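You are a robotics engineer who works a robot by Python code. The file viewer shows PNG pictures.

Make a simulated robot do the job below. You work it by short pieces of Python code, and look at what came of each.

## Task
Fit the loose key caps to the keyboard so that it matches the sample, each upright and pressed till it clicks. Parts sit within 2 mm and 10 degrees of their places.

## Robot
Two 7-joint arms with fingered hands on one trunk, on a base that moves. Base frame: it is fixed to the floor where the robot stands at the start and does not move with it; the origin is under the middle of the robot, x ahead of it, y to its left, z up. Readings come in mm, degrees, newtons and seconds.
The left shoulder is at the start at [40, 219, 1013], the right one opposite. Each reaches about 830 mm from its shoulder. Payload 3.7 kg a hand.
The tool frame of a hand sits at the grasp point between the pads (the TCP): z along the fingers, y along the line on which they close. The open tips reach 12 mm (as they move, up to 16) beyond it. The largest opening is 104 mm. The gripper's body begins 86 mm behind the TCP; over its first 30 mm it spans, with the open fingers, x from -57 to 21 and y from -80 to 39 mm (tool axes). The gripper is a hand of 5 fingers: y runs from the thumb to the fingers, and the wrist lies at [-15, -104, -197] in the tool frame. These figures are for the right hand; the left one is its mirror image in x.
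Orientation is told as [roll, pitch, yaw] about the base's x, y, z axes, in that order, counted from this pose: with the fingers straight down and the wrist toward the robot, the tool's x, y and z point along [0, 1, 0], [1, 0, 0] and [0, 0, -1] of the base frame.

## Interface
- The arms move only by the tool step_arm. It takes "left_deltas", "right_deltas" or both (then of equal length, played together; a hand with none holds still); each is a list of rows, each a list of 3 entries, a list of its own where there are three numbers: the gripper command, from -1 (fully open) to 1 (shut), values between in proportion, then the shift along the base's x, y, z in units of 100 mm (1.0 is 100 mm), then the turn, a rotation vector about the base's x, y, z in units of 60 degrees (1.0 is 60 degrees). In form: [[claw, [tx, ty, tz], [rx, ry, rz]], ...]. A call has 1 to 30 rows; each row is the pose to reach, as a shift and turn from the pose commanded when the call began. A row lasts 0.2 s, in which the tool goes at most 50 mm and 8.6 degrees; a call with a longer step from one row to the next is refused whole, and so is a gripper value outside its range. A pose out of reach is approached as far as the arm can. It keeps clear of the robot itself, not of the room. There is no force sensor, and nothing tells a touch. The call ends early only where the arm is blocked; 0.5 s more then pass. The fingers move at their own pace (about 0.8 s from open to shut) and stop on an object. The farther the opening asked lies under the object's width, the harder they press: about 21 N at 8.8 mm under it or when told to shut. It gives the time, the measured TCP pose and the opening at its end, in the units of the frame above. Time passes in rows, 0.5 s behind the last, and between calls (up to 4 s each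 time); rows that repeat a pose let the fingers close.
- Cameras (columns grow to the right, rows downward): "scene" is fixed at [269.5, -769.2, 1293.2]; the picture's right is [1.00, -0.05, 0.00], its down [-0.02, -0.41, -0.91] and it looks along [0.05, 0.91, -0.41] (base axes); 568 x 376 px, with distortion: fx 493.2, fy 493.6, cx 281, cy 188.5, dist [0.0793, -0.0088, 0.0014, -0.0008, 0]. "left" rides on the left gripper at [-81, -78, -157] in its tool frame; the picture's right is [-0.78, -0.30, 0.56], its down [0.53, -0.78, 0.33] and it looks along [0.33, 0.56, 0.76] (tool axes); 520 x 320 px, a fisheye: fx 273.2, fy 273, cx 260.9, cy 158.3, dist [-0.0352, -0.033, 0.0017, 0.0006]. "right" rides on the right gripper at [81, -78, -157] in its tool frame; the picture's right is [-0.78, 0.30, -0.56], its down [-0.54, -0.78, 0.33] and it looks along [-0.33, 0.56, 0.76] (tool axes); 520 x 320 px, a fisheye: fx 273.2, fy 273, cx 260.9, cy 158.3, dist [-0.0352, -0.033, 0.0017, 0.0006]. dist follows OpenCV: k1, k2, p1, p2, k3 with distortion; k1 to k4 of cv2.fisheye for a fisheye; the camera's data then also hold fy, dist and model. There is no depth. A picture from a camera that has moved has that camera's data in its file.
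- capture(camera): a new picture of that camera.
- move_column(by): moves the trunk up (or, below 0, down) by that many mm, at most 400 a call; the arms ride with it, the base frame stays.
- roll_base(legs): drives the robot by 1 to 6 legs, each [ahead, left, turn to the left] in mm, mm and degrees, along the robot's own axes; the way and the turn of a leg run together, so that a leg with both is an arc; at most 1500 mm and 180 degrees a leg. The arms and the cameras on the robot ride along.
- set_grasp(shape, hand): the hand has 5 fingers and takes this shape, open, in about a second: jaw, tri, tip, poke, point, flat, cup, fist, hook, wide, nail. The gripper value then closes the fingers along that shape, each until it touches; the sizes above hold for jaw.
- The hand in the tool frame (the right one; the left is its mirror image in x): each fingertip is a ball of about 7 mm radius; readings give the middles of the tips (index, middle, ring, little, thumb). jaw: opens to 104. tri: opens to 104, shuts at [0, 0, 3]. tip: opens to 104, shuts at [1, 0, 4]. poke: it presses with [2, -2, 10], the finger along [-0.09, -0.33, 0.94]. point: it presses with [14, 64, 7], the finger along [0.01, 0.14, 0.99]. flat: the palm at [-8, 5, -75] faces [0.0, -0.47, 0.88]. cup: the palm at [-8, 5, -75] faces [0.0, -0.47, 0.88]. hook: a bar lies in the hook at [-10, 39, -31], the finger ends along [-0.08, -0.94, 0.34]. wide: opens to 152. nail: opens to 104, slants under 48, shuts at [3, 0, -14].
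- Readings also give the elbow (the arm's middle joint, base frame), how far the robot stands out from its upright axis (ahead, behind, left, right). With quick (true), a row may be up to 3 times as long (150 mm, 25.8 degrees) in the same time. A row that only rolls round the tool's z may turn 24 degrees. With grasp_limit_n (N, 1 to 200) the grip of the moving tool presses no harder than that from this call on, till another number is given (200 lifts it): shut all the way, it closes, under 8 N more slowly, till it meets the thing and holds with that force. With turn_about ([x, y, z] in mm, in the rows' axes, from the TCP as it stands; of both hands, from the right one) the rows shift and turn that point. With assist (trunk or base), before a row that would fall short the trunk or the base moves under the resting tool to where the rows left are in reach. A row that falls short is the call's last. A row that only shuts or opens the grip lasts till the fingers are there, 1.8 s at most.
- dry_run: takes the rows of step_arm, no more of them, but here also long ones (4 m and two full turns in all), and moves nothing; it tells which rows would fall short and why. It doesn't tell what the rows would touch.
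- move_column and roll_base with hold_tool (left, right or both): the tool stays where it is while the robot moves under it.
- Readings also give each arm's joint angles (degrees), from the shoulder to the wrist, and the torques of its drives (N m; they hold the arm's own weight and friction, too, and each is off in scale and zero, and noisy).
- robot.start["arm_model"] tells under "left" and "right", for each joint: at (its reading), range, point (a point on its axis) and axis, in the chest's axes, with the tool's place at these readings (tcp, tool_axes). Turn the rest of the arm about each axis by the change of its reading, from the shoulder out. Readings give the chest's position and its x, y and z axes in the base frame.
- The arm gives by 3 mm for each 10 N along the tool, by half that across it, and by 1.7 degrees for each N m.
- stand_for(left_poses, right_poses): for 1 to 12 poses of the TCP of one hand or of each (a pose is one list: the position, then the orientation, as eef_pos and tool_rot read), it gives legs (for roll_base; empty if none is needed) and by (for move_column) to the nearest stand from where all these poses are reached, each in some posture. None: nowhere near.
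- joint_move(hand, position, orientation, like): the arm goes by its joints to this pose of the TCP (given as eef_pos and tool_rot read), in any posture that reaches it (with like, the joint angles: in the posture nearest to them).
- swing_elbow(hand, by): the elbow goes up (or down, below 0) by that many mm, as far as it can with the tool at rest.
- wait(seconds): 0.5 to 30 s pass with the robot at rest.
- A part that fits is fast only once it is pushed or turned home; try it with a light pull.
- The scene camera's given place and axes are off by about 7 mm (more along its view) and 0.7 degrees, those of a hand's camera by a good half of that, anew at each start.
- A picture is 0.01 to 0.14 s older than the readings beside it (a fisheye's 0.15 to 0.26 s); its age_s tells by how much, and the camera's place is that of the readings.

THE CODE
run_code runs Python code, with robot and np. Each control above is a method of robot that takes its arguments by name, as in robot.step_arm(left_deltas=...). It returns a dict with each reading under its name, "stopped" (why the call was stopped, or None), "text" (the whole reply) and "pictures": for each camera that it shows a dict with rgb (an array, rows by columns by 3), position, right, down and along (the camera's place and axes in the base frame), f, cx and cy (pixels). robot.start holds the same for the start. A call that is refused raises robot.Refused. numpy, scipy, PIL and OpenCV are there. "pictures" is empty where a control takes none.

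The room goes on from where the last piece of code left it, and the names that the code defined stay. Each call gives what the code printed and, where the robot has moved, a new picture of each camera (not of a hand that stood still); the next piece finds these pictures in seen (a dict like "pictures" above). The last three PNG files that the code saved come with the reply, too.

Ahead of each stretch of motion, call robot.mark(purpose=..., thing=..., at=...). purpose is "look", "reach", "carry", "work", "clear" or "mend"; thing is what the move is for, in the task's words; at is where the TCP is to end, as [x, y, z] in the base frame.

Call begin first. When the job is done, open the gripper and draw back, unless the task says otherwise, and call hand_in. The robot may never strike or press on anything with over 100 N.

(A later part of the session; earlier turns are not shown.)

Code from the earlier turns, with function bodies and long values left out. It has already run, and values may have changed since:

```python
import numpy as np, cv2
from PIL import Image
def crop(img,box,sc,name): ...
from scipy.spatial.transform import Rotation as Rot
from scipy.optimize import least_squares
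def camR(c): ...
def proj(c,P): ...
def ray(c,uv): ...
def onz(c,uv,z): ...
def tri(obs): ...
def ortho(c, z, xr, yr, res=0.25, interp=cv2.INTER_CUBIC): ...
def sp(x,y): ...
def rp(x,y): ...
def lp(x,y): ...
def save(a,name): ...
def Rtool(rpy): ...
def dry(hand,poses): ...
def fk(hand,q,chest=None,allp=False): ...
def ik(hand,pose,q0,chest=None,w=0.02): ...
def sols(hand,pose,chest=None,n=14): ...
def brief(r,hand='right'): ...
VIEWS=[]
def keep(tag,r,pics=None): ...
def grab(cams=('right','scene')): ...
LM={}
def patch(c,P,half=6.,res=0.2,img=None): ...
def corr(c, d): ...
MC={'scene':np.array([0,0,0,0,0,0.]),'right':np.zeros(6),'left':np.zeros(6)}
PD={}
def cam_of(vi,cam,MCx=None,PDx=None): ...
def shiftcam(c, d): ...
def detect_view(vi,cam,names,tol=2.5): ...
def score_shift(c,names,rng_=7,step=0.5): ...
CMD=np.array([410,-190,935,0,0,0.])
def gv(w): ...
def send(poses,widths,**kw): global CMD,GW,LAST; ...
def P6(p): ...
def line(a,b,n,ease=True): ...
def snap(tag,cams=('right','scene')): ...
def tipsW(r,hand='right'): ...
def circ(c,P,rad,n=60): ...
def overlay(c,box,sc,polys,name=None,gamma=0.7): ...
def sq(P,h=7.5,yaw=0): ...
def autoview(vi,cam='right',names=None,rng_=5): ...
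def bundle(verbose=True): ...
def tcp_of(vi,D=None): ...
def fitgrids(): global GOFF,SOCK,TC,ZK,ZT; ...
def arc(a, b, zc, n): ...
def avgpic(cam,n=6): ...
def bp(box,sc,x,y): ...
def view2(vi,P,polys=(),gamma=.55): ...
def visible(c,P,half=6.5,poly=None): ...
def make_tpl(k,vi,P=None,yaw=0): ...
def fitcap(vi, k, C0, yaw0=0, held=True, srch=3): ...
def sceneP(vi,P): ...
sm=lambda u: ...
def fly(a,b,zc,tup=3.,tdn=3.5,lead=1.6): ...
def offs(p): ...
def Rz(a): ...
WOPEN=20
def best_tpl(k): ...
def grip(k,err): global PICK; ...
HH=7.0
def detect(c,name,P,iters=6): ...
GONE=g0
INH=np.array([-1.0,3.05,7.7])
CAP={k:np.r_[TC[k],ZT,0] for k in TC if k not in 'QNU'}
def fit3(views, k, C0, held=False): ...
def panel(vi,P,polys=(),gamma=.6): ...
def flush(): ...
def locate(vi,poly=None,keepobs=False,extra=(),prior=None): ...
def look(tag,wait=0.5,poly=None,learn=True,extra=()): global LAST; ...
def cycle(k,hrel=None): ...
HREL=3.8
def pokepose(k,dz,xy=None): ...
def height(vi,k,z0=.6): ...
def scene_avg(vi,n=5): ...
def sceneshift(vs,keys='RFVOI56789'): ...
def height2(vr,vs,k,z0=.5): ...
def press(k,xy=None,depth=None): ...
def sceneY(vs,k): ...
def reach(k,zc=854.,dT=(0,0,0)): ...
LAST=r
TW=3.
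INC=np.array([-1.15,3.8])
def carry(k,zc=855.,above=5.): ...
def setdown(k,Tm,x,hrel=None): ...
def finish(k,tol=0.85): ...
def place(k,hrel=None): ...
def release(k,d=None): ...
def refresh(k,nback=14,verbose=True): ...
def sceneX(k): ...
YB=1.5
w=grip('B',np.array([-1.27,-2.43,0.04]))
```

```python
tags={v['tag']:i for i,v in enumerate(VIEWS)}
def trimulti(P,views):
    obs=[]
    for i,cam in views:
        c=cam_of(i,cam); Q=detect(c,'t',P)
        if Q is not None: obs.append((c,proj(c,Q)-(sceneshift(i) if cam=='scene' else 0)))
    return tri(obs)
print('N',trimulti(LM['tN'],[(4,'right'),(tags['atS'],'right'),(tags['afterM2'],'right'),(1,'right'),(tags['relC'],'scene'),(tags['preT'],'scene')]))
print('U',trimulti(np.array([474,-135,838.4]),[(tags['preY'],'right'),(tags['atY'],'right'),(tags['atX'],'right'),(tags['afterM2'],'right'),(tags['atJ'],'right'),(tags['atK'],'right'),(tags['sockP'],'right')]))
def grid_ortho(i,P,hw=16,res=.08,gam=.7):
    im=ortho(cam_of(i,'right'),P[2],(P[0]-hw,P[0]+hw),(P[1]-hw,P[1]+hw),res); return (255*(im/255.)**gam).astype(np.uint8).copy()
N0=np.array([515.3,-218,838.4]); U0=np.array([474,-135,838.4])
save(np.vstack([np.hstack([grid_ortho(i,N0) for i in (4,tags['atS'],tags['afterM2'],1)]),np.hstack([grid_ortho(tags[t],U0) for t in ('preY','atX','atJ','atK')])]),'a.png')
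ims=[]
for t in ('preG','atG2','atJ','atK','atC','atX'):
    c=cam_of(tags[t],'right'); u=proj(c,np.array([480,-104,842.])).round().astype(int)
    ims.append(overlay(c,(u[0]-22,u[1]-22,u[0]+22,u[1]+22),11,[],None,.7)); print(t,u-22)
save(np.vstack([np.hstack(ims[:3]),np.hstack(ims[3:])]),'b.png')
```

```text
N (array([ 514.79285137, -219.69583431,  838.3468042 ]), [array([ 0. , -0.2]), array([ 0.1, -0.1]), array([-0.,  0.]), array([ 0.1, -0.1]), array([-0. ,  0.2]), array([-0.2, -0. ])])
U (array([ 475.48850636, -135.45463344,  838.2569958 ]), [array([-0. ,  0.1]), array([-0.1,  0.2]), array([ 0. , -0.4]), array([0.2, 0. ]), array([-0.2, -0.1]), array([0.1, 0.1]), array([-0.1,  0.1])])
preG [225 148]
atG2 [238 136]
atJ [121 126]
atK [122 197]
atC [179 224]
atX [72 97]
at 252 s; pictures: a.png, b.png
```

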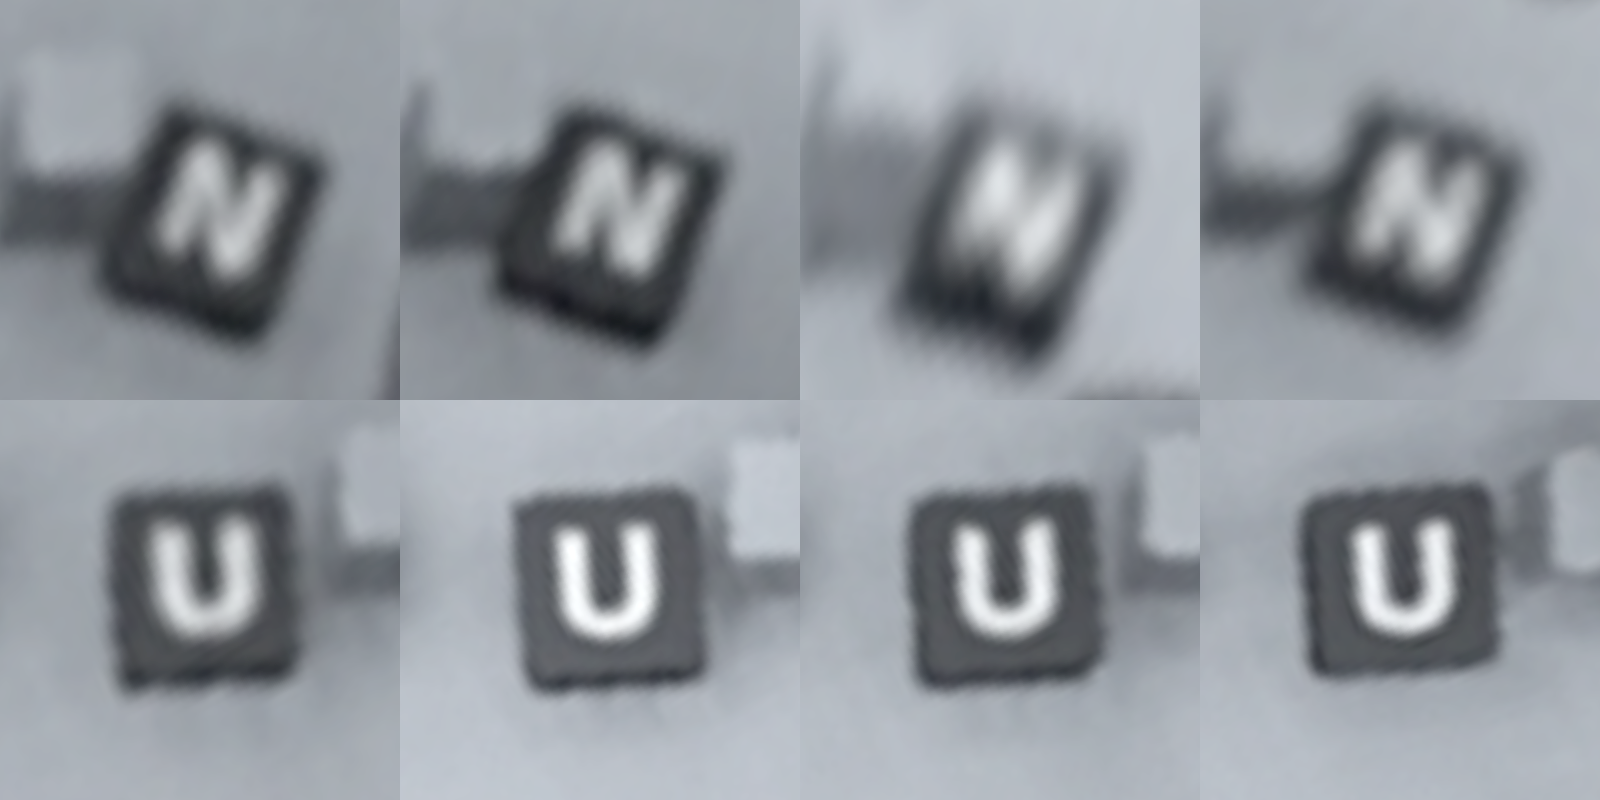

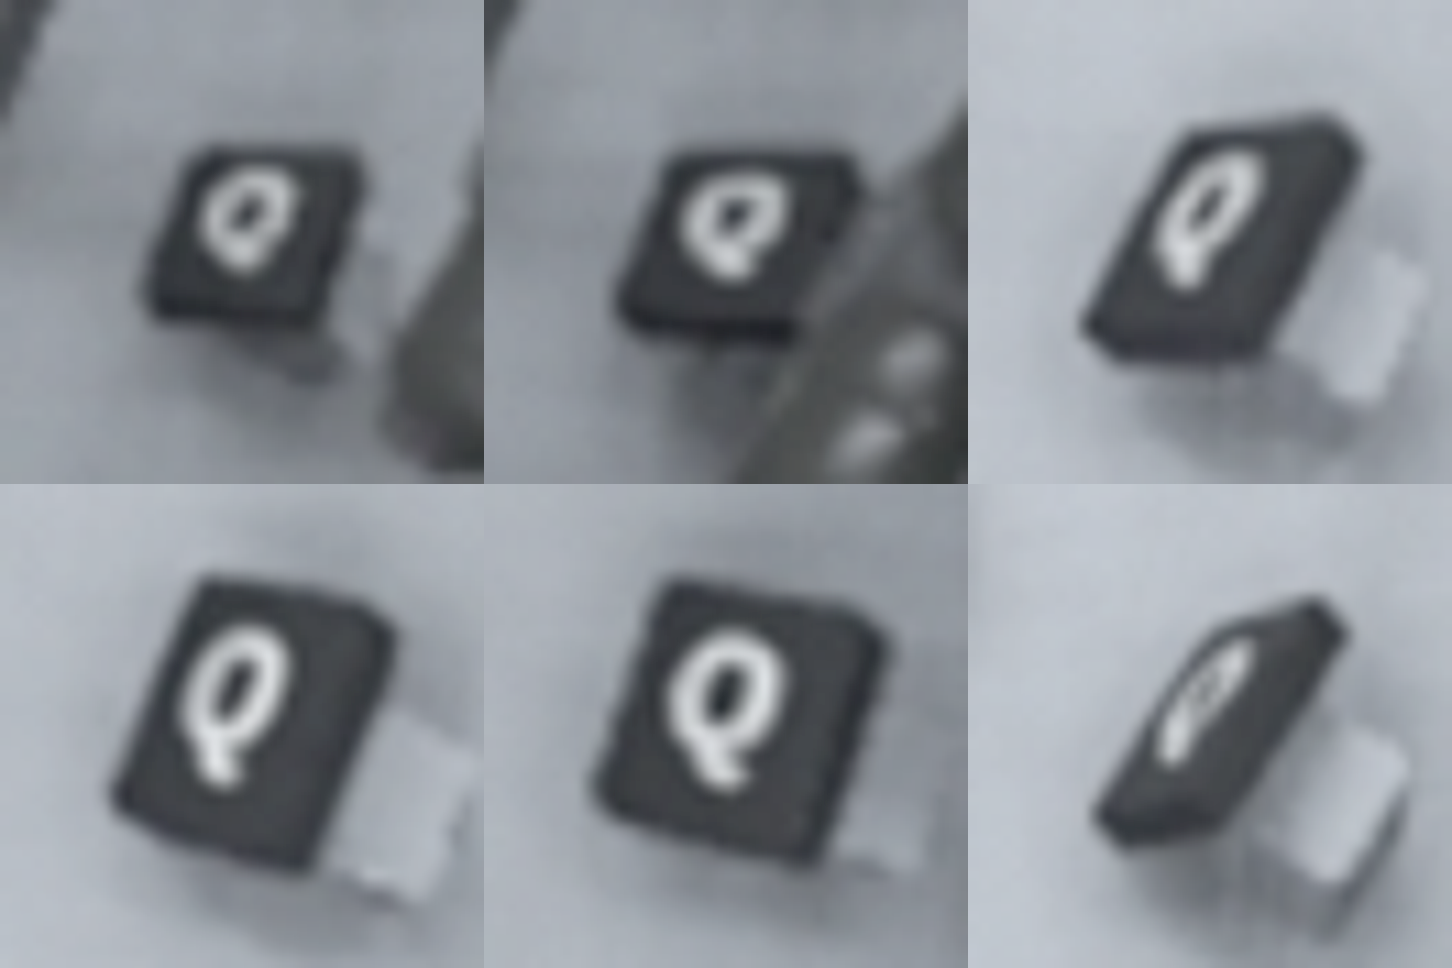

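```python
from scipy.ndimage import binary_fill_holes, label as cclabel
def outline(i,P,hw=20,sc=8):
    c=cam_of(i,'right'); u=proj(c,np.array(P,float)).round().astype(int); box=(u[0]-hw,u[1]-hw,u[0]+hw,u[1]+hw)
    g=np.array(Image.fromarray(c['rgb']).crop(box).resize((2*hw*sc,)*2,Image.BICUBIC)).astype(float).mean(-1)
    th=0.5*np.percentile(g,4)+0.5*np.percentile(g,55); m=binary_fill_holes(g<th); L,n=cclabel(m)
    l=L[hw*sc,hw*sc] or np.argmax(np.bincount(L.ravel())[1:])+1
    cn=max(cv2.findContours((L==l).astype(np.uint8),cv2.RETR_EXTERNAL,cv2.CHAIN_APPROX_NONE)[0],key=len)[::6,0,:].astype(float)
    return c,(cn+.5)/sc-.5+box[:2]
def capverts(x,dims):
    a,b,h=dims; V=[]
    for s,z in ((a,-h),(b,0)):
        for u,v in ((1,1),(1,-1),(-1,-1),(-1,1)): V+=[[u*s,v*(s-.7),z],[u*(s-.7),v*s,z]]
    return x[:3]+np.array(V)@Rot.from_euler('xyz',x[3:6],degrees=True).as_matrix().T
def silres(data,x,dims):
    res=[]
    for c,cn in data:
        H=cv2.convexHull(proj(c,capverts(x,dims)).astype(np.float32),returnPoints=False)[:,0]; Hh=proj(c,capverts(x,dims))[H]
        e=np.roll(Hh,-1,0)-Hh; n=np.c_[e[:,1],-e[:,0]]/np.linalg.norm(e,axis=1)[:,None]
        if ((Hh.mean(0)-Hh)*n).sum()>0: n=-n
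        res.append((((cn[:,None]-Hh[None])*n[None]).sum(-1)).max(1))
    return np.concatenate(res)
dQ=[outline(tags[t],[480,-104,842]) for t in ('preG','atJ','atK','atC','atX','preY')]
s=least_squares(lambda p:silres(dQ,p[:6],p[6:]),[480,-102,843,-55,0,0,7.4,7,3.2],loss='soft_l1',f_scale=.3,diff_step=None); print('Q',s.x.round(2),np.std(s.fun).round(2)); DIMS=s.x[6:]; QP=s.x[:6]
dU=[outline(tags[t],[475,-135.4,837]) for t in ('preY','atX','atJ','atK')]
s=least_squares(lambda p:silres(dU,np.r_[p[:2],838.3,0,0,p[2]],DIMS),[475,-135,3],loss='soft_l1',f_scale=.3); print('U',s.x.round(2),np.std(s.fun).round(2)); UP=s.x
dN=[outline(i,[514.5,-220,837],14) for i in (4,5,tags['atS'],1)]
s=least_squares(lambda p:silres(dN,np.r_[p[:2],838.3,0,0,p[2]],DIMS),[514.8,-219.7,-20],loss='cauchy',f_scale=.3); print('N',s.x.round(2),np.std(s.fun).round(2)); NP=s.x
print(capverts(QP,DIMS)[[0,2,8,10]].round(1), TC['Q'],TC['N'],TC['U'])
```

```text
Q [ 479.02 -100.65  840.1   -77.15  -13.39   18.23    8.33    5.98    8.28] 2.28
U [ 477.36 -137.58   -2.52] 2.6
N [ 515.35 -219.96  -22.71] 3.21
[[ 490.7 -103.5  833. ]
 [ 488.5 -107.8  847.5]
 [ 485.3  -97.3  836.5]
 [ 483.8 -100.3  846.5]] [ 480.30916662 -111.83549455] [ 518.33686632 -206.39339272] [ 480.30388722 -149.76805132]
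at 252 s; pictures: none, as the robot has not moved
```

```python
def outline(i,P,hw=20,sc=8,rad=12.5):
    c=cam_of(i,'right'); u=proj(c,np.array(P,float)).round().astype(int); box=(u[0]-hw,u[1]-hw,u[0]+hw,u[1]+hw)
    g=np.array(Image.fromarray(c['rgb']).crop(box).resize((2*hw*sc,)*2,Image.BICUBIC)).astype(float).mean(-1)
    th=0.58*np.percentile(g,4)+0.42*np.percentile(g,55)
    rp_=rad*273/np.linalg.norm(np.array(P)-c['position'])*sc; yy,xx=np.mgrid[:g.shape[0],:g.shape[1]]
    m=(g<th)&(np.hypot(xx-hw*sc,yy-hw*sc)<rp_); L,n=cclabel(m); l=np.argmax(np.bincount(L.ravel())[1:])+1
    H=cv2.convexHull(np.argwhere(L==l)[:,::-1].astype(np.int32)); M=np.zeros(g.shape,np.uint8); cv2.fillConvexPoly(M,H,1)
    cn=max(cv2.findContours(M,cv2.RETR_EXTERNAL,cv2.CHAIN_APPROX_NONE)[0],key=len)[::6,0,:].astype(float)
    return c,(cn+.5)/sc-.5+box[:2]
dQ=[outline(tags[t],[480,-104,842]) for t in ('preG','atJ','atK','atC','atX','preY')]
s=least_squares(lambda p:silres(dQ,p[:6],p[6:]),[480,-102,843,-55,0,0,7.4,7,3.2],loss='cauchy',f_scale=.3); print('Q',s.x.round(2),np.std(s.fun).round(2)); DIMS=s.x[6:]; QP=s.x[:6]
dU=[outline(tags[t],[475,-135.4,837]) for t in ('preY','atX','atJ','atK')]
s=least_squares(lambda p:silres(dU,np.r_[p[:2],838.3,0,0,p[2]],DIMS),[475,-135,3],loss='cauchy',f_scale=.3); print('U',s.x.round(2),np.std(s.fun).round(2)); UP=s.x
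dN=[outline(i,[514.5,-220,837],14,rad=10.5) for i in (4,5,tags['atS'],1)]
s=least_squares(lambda p:silres(dN,np.r_[p[:2],838.3,0,0,p[2]],DIMS),[514.8,-219.7,-20],loss='cauchy',f_scale=.3); print('N',s.x.round(2),np.std(s.fun).round(2)); NP=s.x
print(capverts(QP,DIMS)[[0,2,8,10]].round(1))
ims=[]
for dd,x in ((dQ[:4],QP),(dU,np.r_[UP[:2],838.3,0,0,UP[2]]),(dN,np.r_[NP[:2],838.3,0,0,NP[2]])):
    row=[]
    for c,cn in dd:
        u=cn.mean(0).round().astype(int); V=capverts(x,DIMS); box=(u[0]-20,u[1]-20,u[0]+20,u[1]+20)
        im=overlay(c,box,8,[(V[[0,2,4,6,0]],(255,255,0)),(V[[8,10,12,14,8]],(0,255,255))],None,.7)
        for p in (cn-box[:2]+.5)*8: cv2.circle(im,(int(p[0]),int(p[1])),1,(255,0,0),-1)
        row.append(im)
    ims.append(np.hstack(row))
save(np.vstack(ims),'a.png')
```

```text
Q [ 480.6  -102.68  842.73  -57.92   -0.85    1.14    7.18    7.14    3.82] 2.59
U [ 475.68 -135.53    3.81] 1.74
N [ 514.78 -219.44  -17.86] 1.16
[[ 487.9 -102.3  835.3]
 [ 487.9 -109.2  846.3]
 [ 487.7  -99.1  837.4]
 [ 487.7 -106.   848.3]]
at 252 s; pictures: a.png
```

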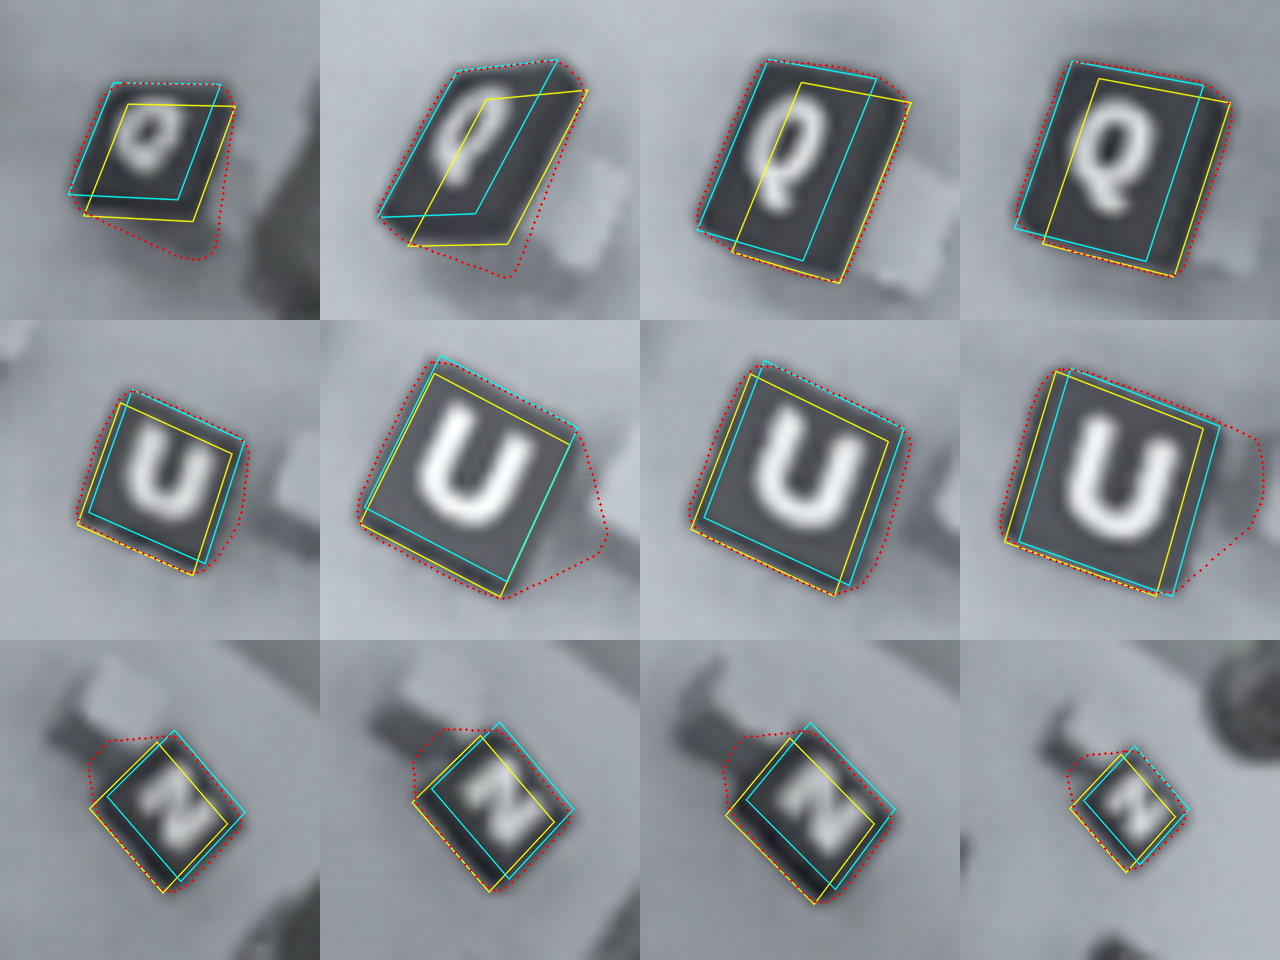

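```python
GOFF['N']=np.zeros(2); GOFF['U']=np.array([-.15,.05])
LM['tN']=np.array([514.8,-219.65,838.33]); LM['tU']=np.array([475.49,-135.45,838.3]); GONE.discard('tU')
CAP['N']=np.array([514.8,-219.65,838.33,-18.]); CAP['U']=np.array([475.64,-135.5,838.3,3.8])
make_tpl('N',tags['atS'],yaw=-18); make_tpl('U',tags['atJ'],yaw=3.8)
for k in 'AZEYTPSDGHJKMWXCB': pass
def reach(k,zc=854.,dT=(0,0,0),yaw=None,w=None,tdn=3.5):
    C=CAP[k]; yaw=C[3]-TW if yaw is None else yaw; w=WOPEN if w is None else w
    T=C[:3]-Rz(yaw)@INH+dT; tgt=np.r_[T-offs(T),0,0,yaw]
    robot.mark(purpose='reach',thing='key cap '+k,at=[float(v) for v in tgt[:3]])
    ps=fly(CMD,tgt,zc,tdn=tdn)
    send(ps,[w]*len(ps))
    vi,Tm=look('at'+k,extra=['t'+k]); err=T-Tm
    x,q=fitcap(vi,k,C[:3],C[3],held=False); print('  err',err.round(2),'cap',(x-C[[0,1,3]]).round(2),round(q,3))
    view2(vi,C[:3],[(sq(C[:3],7.2,C[3]),(0,255,255))])
    ok=q>.93 and np.abs(x[:2]-C[:2]).max()<1.2 and np.abs(err).max()<2.2
    return ok,err
ok,err=reach('N',tdn=5.5); brief(LAST)
```

```text
atN t 255.4 tcp [ 515.08 -222.63  831.04] off [0.53 1.09 0.62] n 2 rms 0.03 w 19.3
  err [-0.44 -0.22 -0.41] cap [-0.07  0.   -0.23] 0.97
t 255.4 stop None pos [515.4, -224.1, 830.3] rot [-0.1, -0.1, -20.9] w 19.3
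  tips [[2.3, 17.3, -12.9], [-9.1, -3.5, -46.7], [-25.4, -7.7, -55.9], [-35.7, -9.5, -62.4], [3.0, -17.6, -14.8]] q [77.6, 28.7, -82.9, 64.7, 46.6, -67.4, 64.4]
at 255 s; pictures: scene, right, a.png
```

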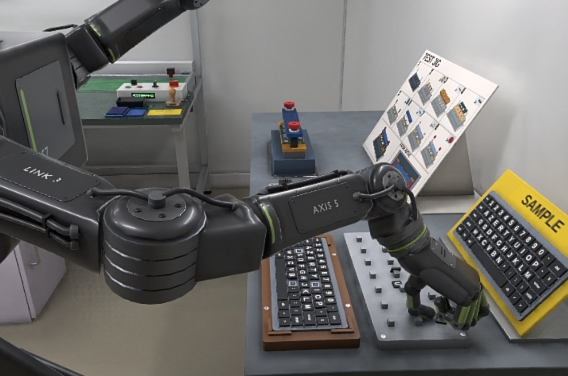

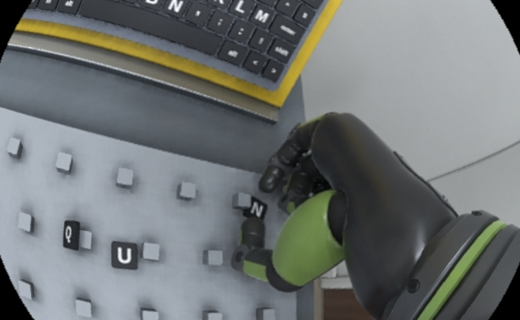

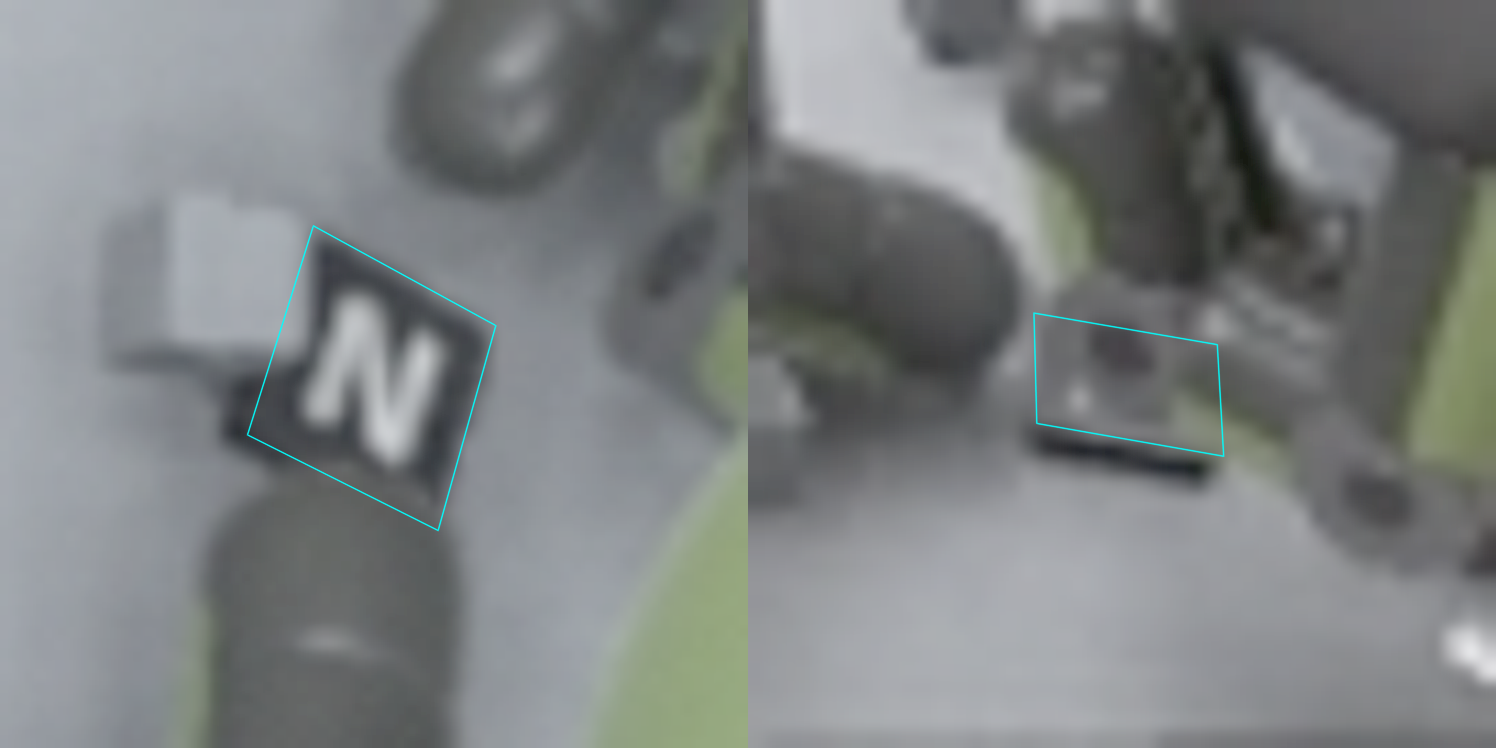

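```python
make_tpl('N',len(VIEWS)-1,yaw=-18.2)
def carry(k,zc=855.,above=5.,tw=None,tup=4.,lead=2.6):
    GONE.add('t'+k)
    yaw=YB-(TW if tw is None else tw); T=np.r_[SOCK[k],ZK+HREL+above]-Rz(yaw)@np.r_[INC,HH]; tgt=np.r_[T-offs(T),0,0,yaw]
    robot.mark(purpose='carry',thing='key cap '+k,at=[float(v) for v in tgt[:3]-[0,0,above]])
    ps=fly(CMD,tgt,zc,tup=tup,tdn=2.6,lead=lead); send(ps,[0]*len(ps))
    vi,Tm=look('over'+k)
    x,q=fitcap(vi,k,np.r_[SOCK[k],Tm[2]+HH],YB); print('  cap',x.round(2),'q',round(q,3),'in hand',(Rz(-yaw)[:2,:2]@(x[:2]-Tm[:2])).round(2))
    return vi,Tm,x,q
def place(k,hrel=None,**kw):
    vi,Tm,x,q=carry(k,**kw)
    inh=Rz(-CMD[5])[:2,:2]@(x[:2]-Tm[:2])
    if q<.9 or LAST['right_width']<8 or abs(x[2])>16 or np.abs(inh-INC).max()>2.5:
        panel(vi,np.r_[x[:2],Tm[2]+HH]); print('  HALT at carry'); return False
    setdown(k,Tm,x,hrel)
    return finish(k)
w=grip('N',err)
if 8<w<12.5: print(place('N',tup=5.,lead=3.2))
flush()
```

```text
grip w 9.7 corr False
overN t 260.1 tcp [ 313.57 -133.57  844.39] off [-0.01  0.37  0.87] n 17 rms 0.05 w 9.6
  cap [ 312.99 -130.66    3.33] q 0.946 in hand [-0.65  2.89]
sockN t 261.5 tcp [ 314.01 -132.09  839.23] off [0.49 0.65 0.9 ] n 17 rms 0.06 w 9.6
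  to go [-0.45  0.23] yaw 4.3 q 0.952 h 3.83
relN t 263.6 tcp [ 313.95 -132.93  852.2 ] off [ 0.44 -0.18 -1.13] n 17 rms 0.08 w 20.2
  REST N [-0.18  0.37] yaw 5.2 q 0.975
True
at 264 s; pictures: scene, right, a.png
```

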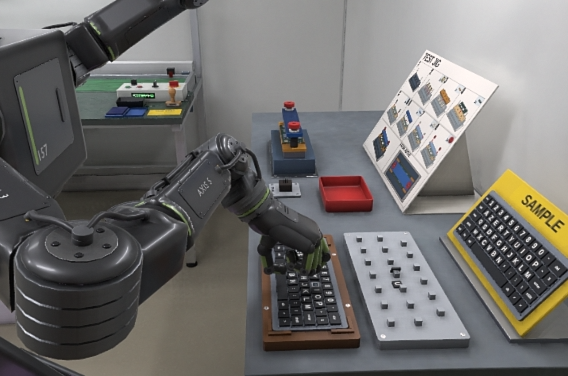

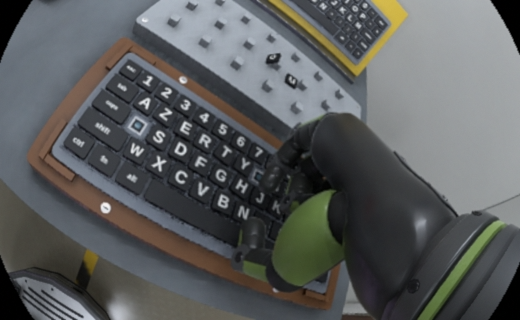

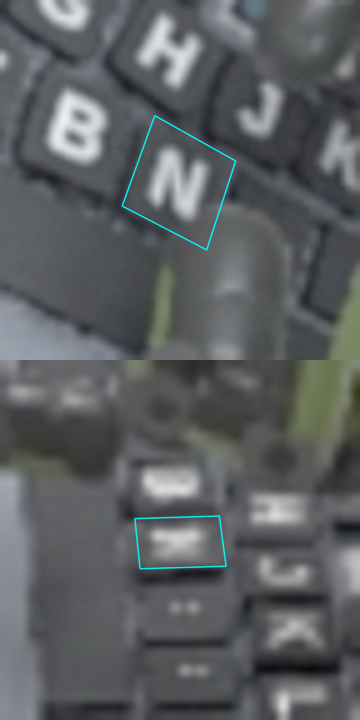

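```python
ok,err=reach('U',yaw=-10,w=18,tdn=5.5); brief(LAST)
```

```text
atU t 266.7 tcp [ 476.16 -137.83  830.5 ] off [0.19 1.49 0.06] n 1 rms 0.01 w 17.1
  err [-0.06 -0.84  0.1 ] cap [-0.21 -0.09 -0.65] 0.982
t 266.7 stop None pos [477.8, -138.9, 829.2] rot [-0.1, 0.2, -9.8] w 17.1
  tips [[3.4, 16.3, -12.2], [-8.5, -2.8, -47.6], [-24.8, -6.7, -55.1], [-37.3, -8.2, -61.8], [3.7, -16.4, -15.1]] q [77.1, 26.9, -84.5, 76.7, 45.4, -69.6, 66.3]
at 267 s; pictures: scene, right, a.png
```

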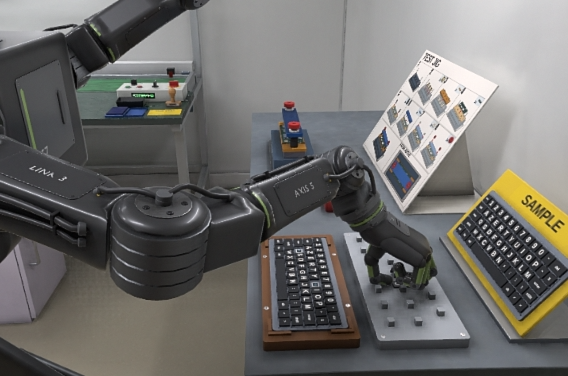

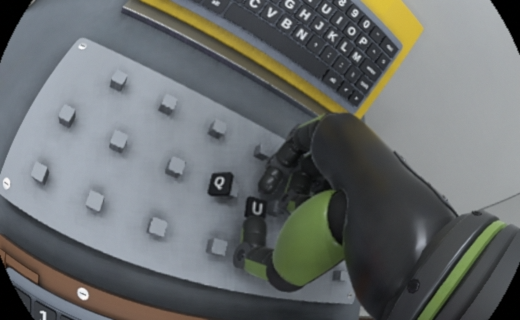

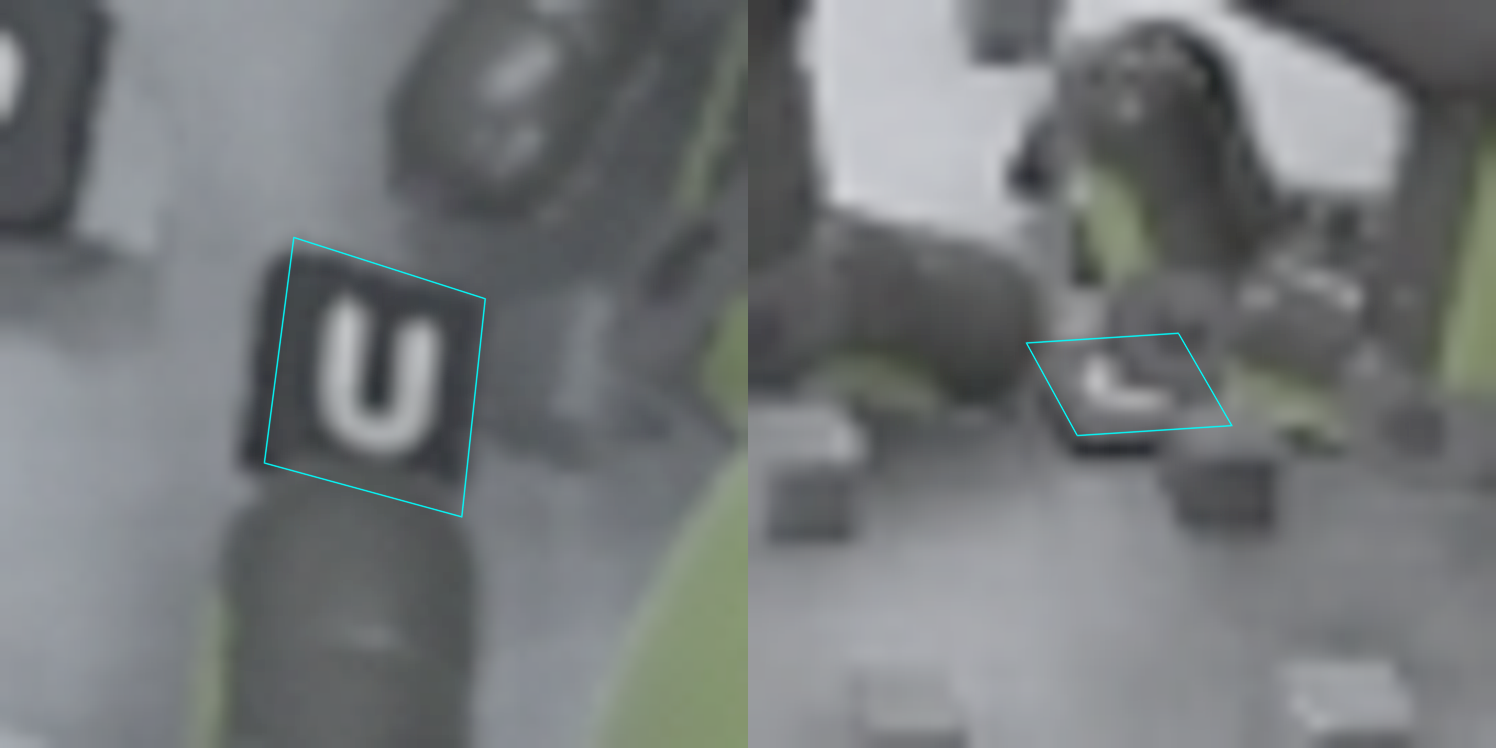

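```python
w=grip('U',err)
vi=snap('gripU'); PD[(vi,'right')]=np.zeros(6); PD[(vi,'right')][:3]=tcp_of(vi-1)-tcp_of(vi)
x,q=fitcap(vi,'U',CAP['U'][:3],0); print(x,q); tw=float(np.clip(x[2]+10,2,14))
if 8<w<12.5: print(place('U',hrel=5.0,tw=tw,tup=5.,lead=3.2,above=6.))
flush()
```

```text
grip w 9.6 corr False
[ 475.67012918 -135.57655032   -4.73339425] 0.9609542942906234
overU t 270.7 tcp [ 348.83 -137.56  844.66] off [0.52 0.72 0.17] n 16 rms 0.07 w 9.6
  cap [ 348.13 -134.92   -0.45] q 0.962 in hand [-0.87  2.59]
sockU t 272.2 tcp [ 348.38 -136.25  840.23] off [0.46 0.96 0.  ] n 16 rms 0.06 w 9.6
  to go [-0.48  0.02] yaw 0.0 q 0.962 h 4.83
relU t 274.3 tcp [ 348.06 -136.52  853.56] off [ 0.13  0.69 -1.66] n 17 rms 0.04 w 20.4
  REST U [ 0.13 -0.21] yaw -1.2 q 0.981
True
at 274 s; pictures: scene, right, a.png
```

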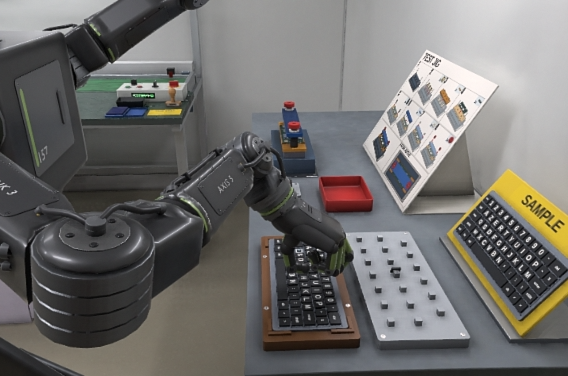

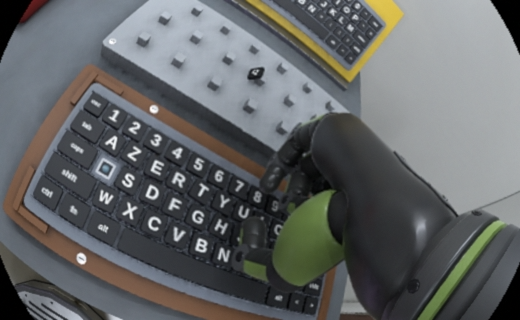

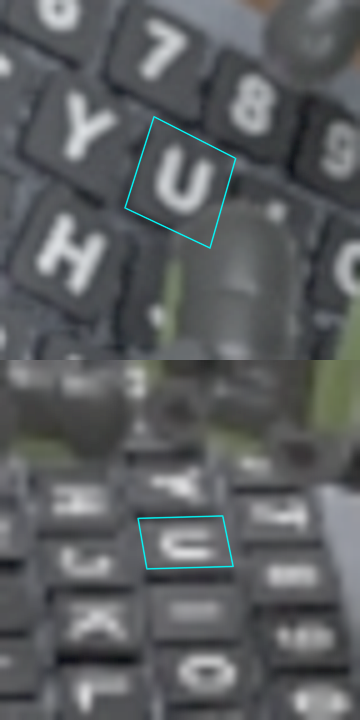

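```python
Rcap=Rot.from_euler('xyz',QP[3:6],degrees=True); nQ=Rcap.apply([0,0,1])
Rrel=Rot.from_euler('z',-8,degrees=True)*Rot.from_euler('x',13,degrees=True)
Rh=Rcap*Rrel; eQ=Rh.as_euler('xyz',degrees=True)
NAIL=np.array([-1.0,3.3,5.2]); Pc=QP[:3]-2.6*nQ
TQ=Pc-Rh.apply(NAIL); print('euler',eQ.round(1),'tcp',TQ.round(1),'offs',offs(TQ).round(2),'n',nQ.round(2))
for nm,v in dict(cam=(-78,81,157),wrist=(-104,-15,197),thumbIP=(-39,.3,17),idxDIP=(35,3.5,17),idxPIP=(53,3.5,34),body=(-68,24,129)).items(): print(nm,(TQ+Rh.apply(v)).round(0))
gq=np.r_[TQ-offs(TQ),eQ]; pre=gq.copy(); pre[:3]+=Rh.apply([0,0,13])
def slerp_path(a,b,ss):
    ra=Rot.from_euler('xyz',a[3:],degrees=True); rv=(Rot.from_euler('xyz',b[3:],degrees=True)*ra.inv()).as_rotvec()
    return [(Rot.from_rotvec(rv*s)*ra).as_euler('xyz',degrees=True) for s in ss]
def rows_of(poses,w):
    r0=Rot.from_euler('xyz',CMD[3:],degrees=True)
    return [[gv(w),[float(v) for v in (np.array(p[:3])-CMD[:3])/100],[float(v) for v in (Rot.from_euler('xyz',p[3:],degrees=True)*r0.inv()).as_rotvec(degrees=True)/60]] for p in poses]
n=11; ss=sm(np.arange(1,n+1)/10.); es=slerp_path(CMD,pre,ss); psQ=[]
for i in range(n):
    p=CMD+(pre-CMD)*ss[i]; p[3:]=es[i]; p[2]=CMD[2]+(866-CMD[2])*sm((i+1)/3.)+(pre[2]-866)*sm((i+1-7.)/4); psQ.append(p)
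print(np.array(psQ).round(1))
print(robot.dry_run(right_deltas=rows_of(psQ+[gq],19))['text'])
q=np.array(LAST['right_joint angles']); ch=np.array(LAST['chest position'])
print(ik('right',gq,q,ch)[0].round(),ik('right',np.r_[SOCK['Q'],839,13,0,-3],q,ch)[0].round(),q)
```

```text
euler [-44.6  -7.6  -3.1] tcp [ 481.5 -110.9  840.1] offs [0.02 0.58 0.3 ] n [-0.02  0.85  0.53]
cam [406.  61. 884.]
wrist [366.  23. 976.]
thumbIP [442. -97. 847.]
idxDIP [516. -98. 854.]
idxPIP [533. -87. 869.]
body [410.   1. 905.]
[[ 3.516e+02 -1.362e+02  8.580e+02 -1.200e+00 -2.000e-01 -3.800e+00]
 [ 3.617e+02 -1.336e+02  8.632e+02 -4.600e+00 -8.000e-01 -4.000e+00]
 [ 3.766e+02 -1.297e+02  8.660e+02 -9.600e+00 -1.700e+00 -4.100e+00]
 [ 3.947e+02 -1.249e+02  8.660e+02 -1.570e+01 -2.700e+00 -4.200e+00]
 [ 4.143e+02 -1.198e+02  8.660e+02 -2.220e+01 -3.900e+00 -4.200e+00]
 [ 4.340e+02 -1.146e+02  8.660e+02 -2.880e+01 -5.000e+00 -4.000e+00]
 [ 4.521e+02 -1.099e+02  8.660e+02 -3.490e+01 -6.100e+00 -3.800e+00]
 [ 4.669e+02 -1.060e+02  8.633e+02 -3.990e+01 -6.900e+00 -3.500e+00]
 [ 4.770e+02 -1.033e+02  8.575e+02 -4.330e+01 -7.400e+00 -3.200e+00]
 [ 4.808e+02 -1.023e+02  8.516e+02 -4.460e+01 -7.600e+00 -3.100e+00]
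 [ 4.808e+02 -1.023e+02  8.490e+02 -4.460e+01 -7.600e+00 -3.100e+00]]
every row is in reach
right fingertips at the last pose, as now bent (base frame): [[499.0, -101.0, 851.0], [474.0, -84.0, 879.0], [469.0, -89.0, 896.0], [466.0, -93.0, 908.0], [464.0, -98.0, 846.0]]
[ 77.   1. -95.  56.  22. -92.  52.] [ 73.  32. -86. 112.  38. -75.  91.] [ 77.   41.5 -85.4 112.4  43.3 -80.5  77.4]
at 274 s; pictures: scene
```

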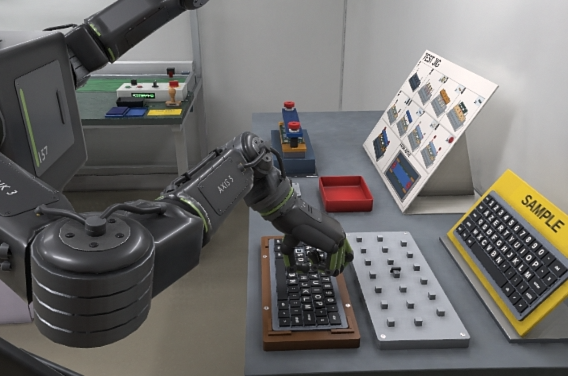

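```python
robot.mark(purpose='reach',thing='key cap Q',at=[float(v) for v in gq[:3]])
send(psQ,[19]*len(psQ)); LAST=robot.wait(seconds=0.5); brief(LAST)
vi=snap('preQ'); VIEWS[vi]['cmd']=CMD.copy(); PD[(vi,'right')]=np.zeros(6)
print(tcp_of(vi),CMD)
PD[(vi,'right')][:3]=CMD[:3]+offs(CMD)-tcp_of(vi)
c=cam_of(vi,'right'); V=capverts(QP,DIMS)
polys=[(V[[0,2,4,6,0]],(255,255,0)),(V[[8,10,12,14,8]],(0,255,255))]
posts=[(sq(np.r_[TC[k],843.6],3.8),(255,0,0)) for k in TC]
overlay(c,(120,110,400,320),5,polys+posts,'b.png',.7)
view2(vi,QP[:3],polys+posts)
print([n for n in LM if n not in GONE and n[0]=='k' and visible(c,LM[n],7.5)])
```

```text
t 278.0 stop None pos [482.3, -102.5, 848.2] rot [-44.5, -7.6, -3.3] w 19.5
  tips [[2.6, 17.1, -14.0], [-8.8, -4.5, -47.5], [-24.7, -7.1, -55.4], [-36.3, -8.1, -61.4], [2.7, -18.2, -15.3]] q [82.0, -0.9, -103.1, 55.3, 31.2, -91.2, 55.7]
[ 481.01577069 -102.00862303  849.0942891 ] [ 480.7594082  -102.33388351  848.98858915  -44.60736685   -7.62345845
   -3.133279  ]
[]
at 278 s; pictures: scene, right, b.png, a.png
```

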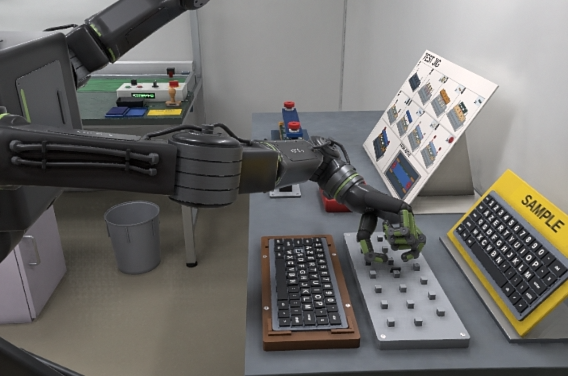

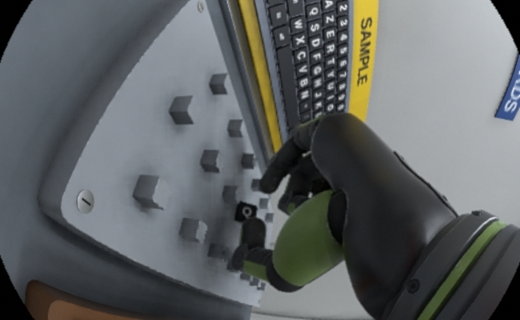

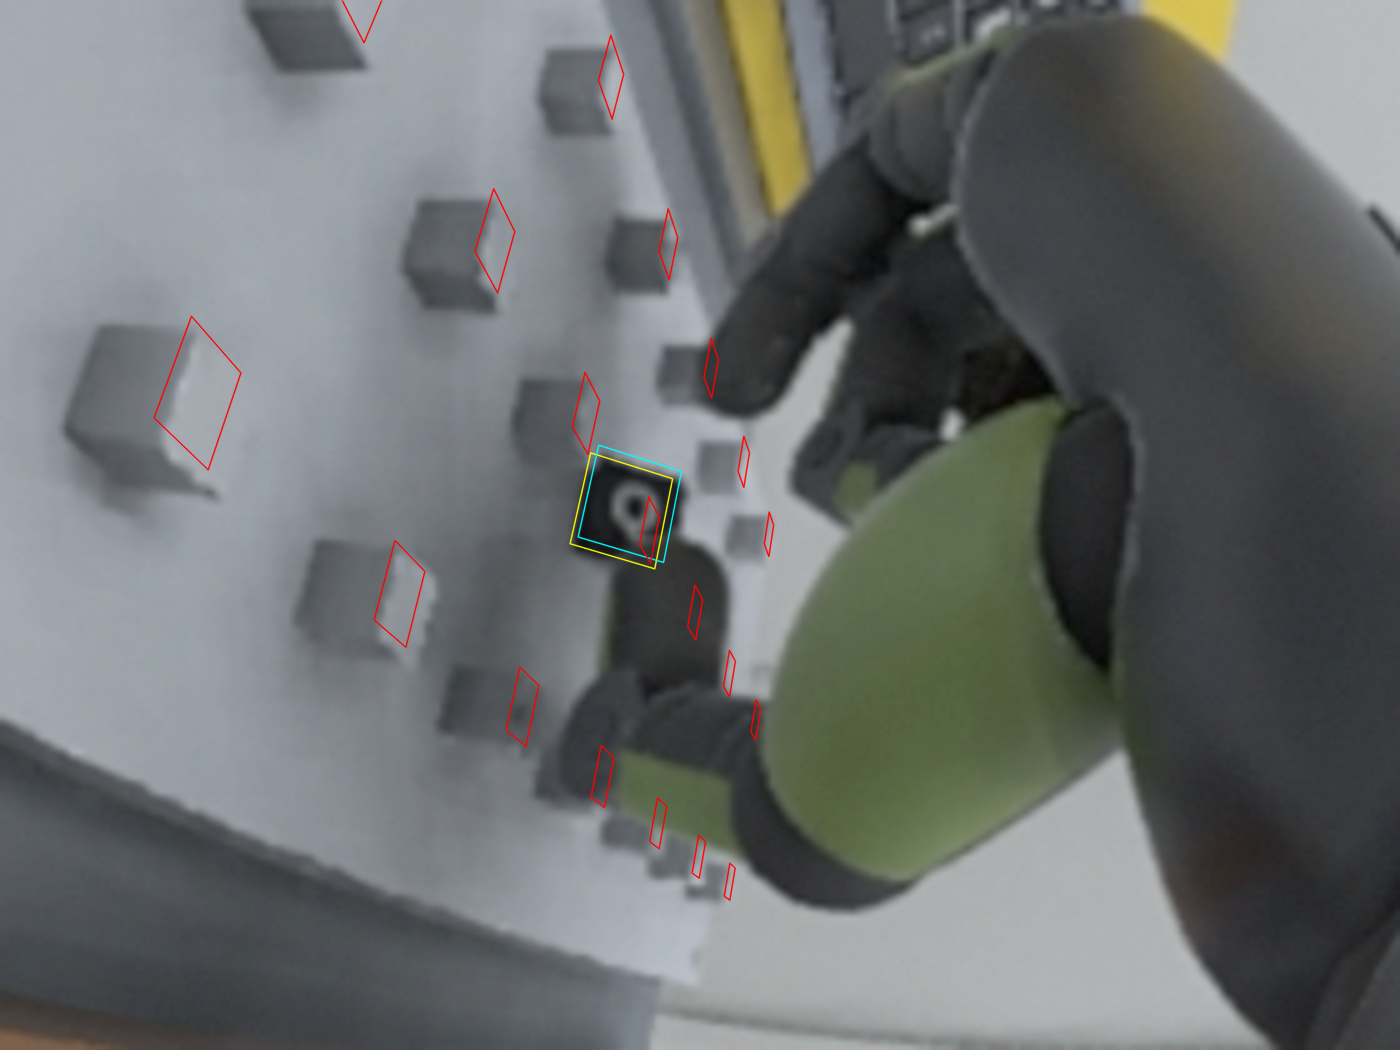

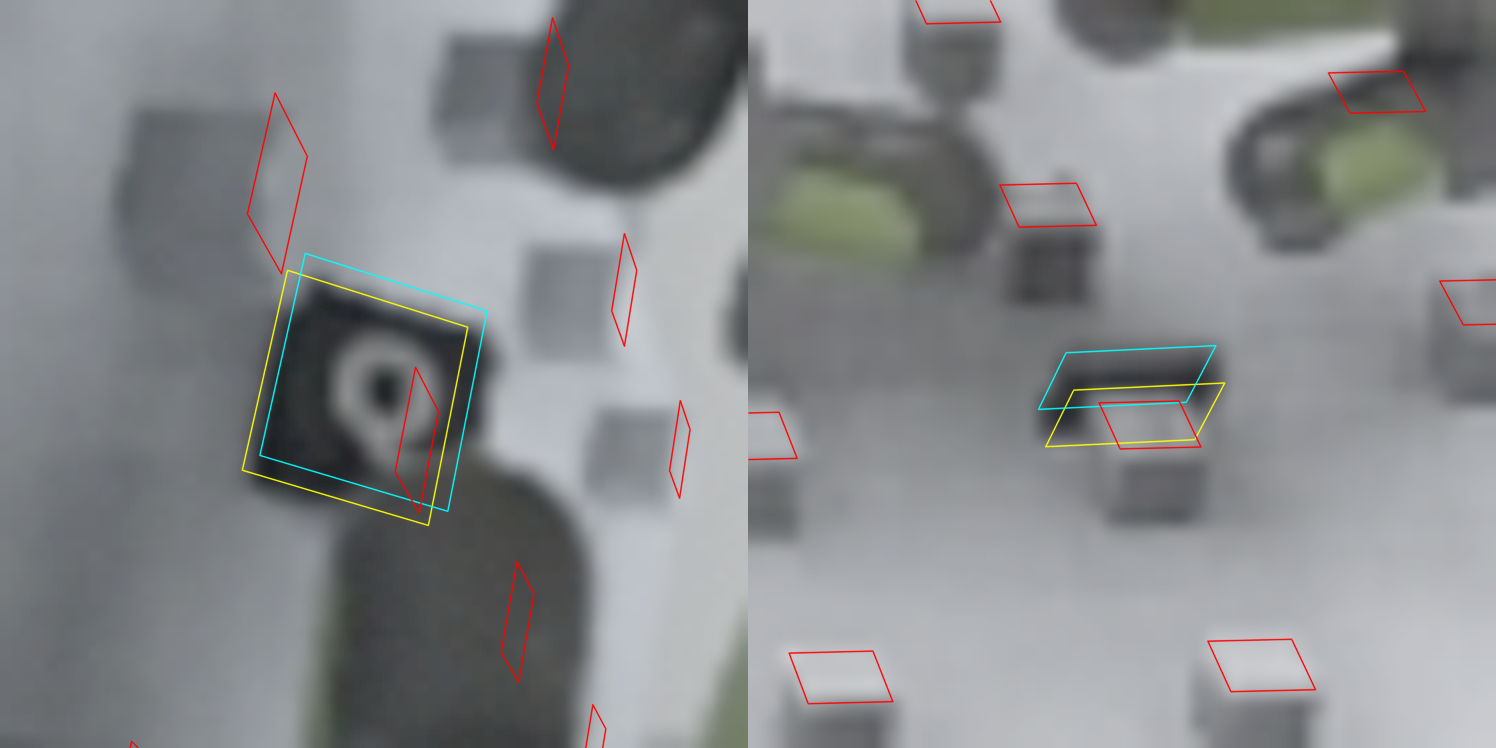

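```python
pc=[('M',1,1,0,100,325),('M',-1,1,0,66,430),('M',1,1,1,200,325),('M',-1,1,1,160,445),('M',-1,-1,1,218,497),
('T',1,1,0,318,540),('T',-1,1,0,295,615),('T',1,1,1,403,548),
('H',1,1,0,420,200),('H',-1,1,0,402,265),('H',-1,-1,0,428,308),('H',-1,-1,1,497,311),('H',1,1,1,492,200),
('Z',1,1,0,552,48),('Z',-1,1,0,539,100),('Z',-1,-1,0,553,133),('Z',-1,-1,1,613,135),
('P',1,1,0,615,218),('P',-1,1,0,606,260),('P',-1,-1,0,615,292),('P',-1,-1,1,670,293),('E',1,1,0,523,380),('E',-1,1,0,512,430),('B',-1,-1,0,280,70),('B',-1,-1,1,368,70)]
uv=np.array([bp((120,110),5,p[4],p[5]) for p in pc]); c0=corr(VIEWS[vi]['pics']['right'],MC['right']); d0=PD[(vi,'right')].copy()
def pts3(hw,zb): return np.array([[TC[k][0]+a*hw,TC[k][1]+b*hw,zb+9*t] for k,a,b,t,_,_ in pc])
s=least_squares(lambda p:np.r_[((proj(shiftcam(c0,p[:6]),pts3(p[6],p[7]))-uv)/.6).ravel(),(p[:6]-d0)/[1.5,1.5,1.2,.12,.12,.12],(p[7]-834.6)/.3],np.r_[d0,3.8,834.6],loss='soft_l1')
print(s.x.round(2),(s.x[:6]-d0).round(2),np.std(s.fun[:-7])*.6)
PD[(vi,'right')]=s.x[:6]; Tm=tcp_of(vi); print('tcp',Tm,Tm-CMD[:3])
c=cam_of(vi,'right'); Rh_=Rot.from_euler('xyz',CMD[3:],degrees=True)
balls=[Tm+Rh_.apply(v) for v in ([17.5,3.5,13.7],[-17.3,3.4,14.])]
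nails=[Tm+Rh_.apply(v) for v in ([[14,1,6],[14,6,6]],[[-13,1,5.6],[-13,6,5.6]])]
cS=cam_of(vi,'scene')
pl=polys+[(n_,(255,0,255)) for n_ in nails]
a=overlay(c,(215,170,290,255),10,pl+[(circ(c,b,r_),(255,0,0)) for b,r_ in zip(balls,(6.1,7.3))],None,.5)
b=overlay(cS,(365,248,420,290),20,pl+[(circ(cS,b,r_),(255,0,0)) for b,r_ in zip(balls,(6.1,7.3))],None,.6)
save(np.hstack([a[:840],b]),'a.png')
```

```text
[ 3.8000e-01  2.3000e+00 -1.6000e-01  1.8000e-01  5.0000e-02  1.0000e-02
  4.0700e+00  8.3462e+02] [ 0.63  2.06 -0.39  0.18  0.05  0.01] 0.6297417049751396
tcp [481.39908495 -99.71257831 848.93409363] [ 0.63967675  2.62130519 -0.05449552]
at 278 s; pictures: a.png
```

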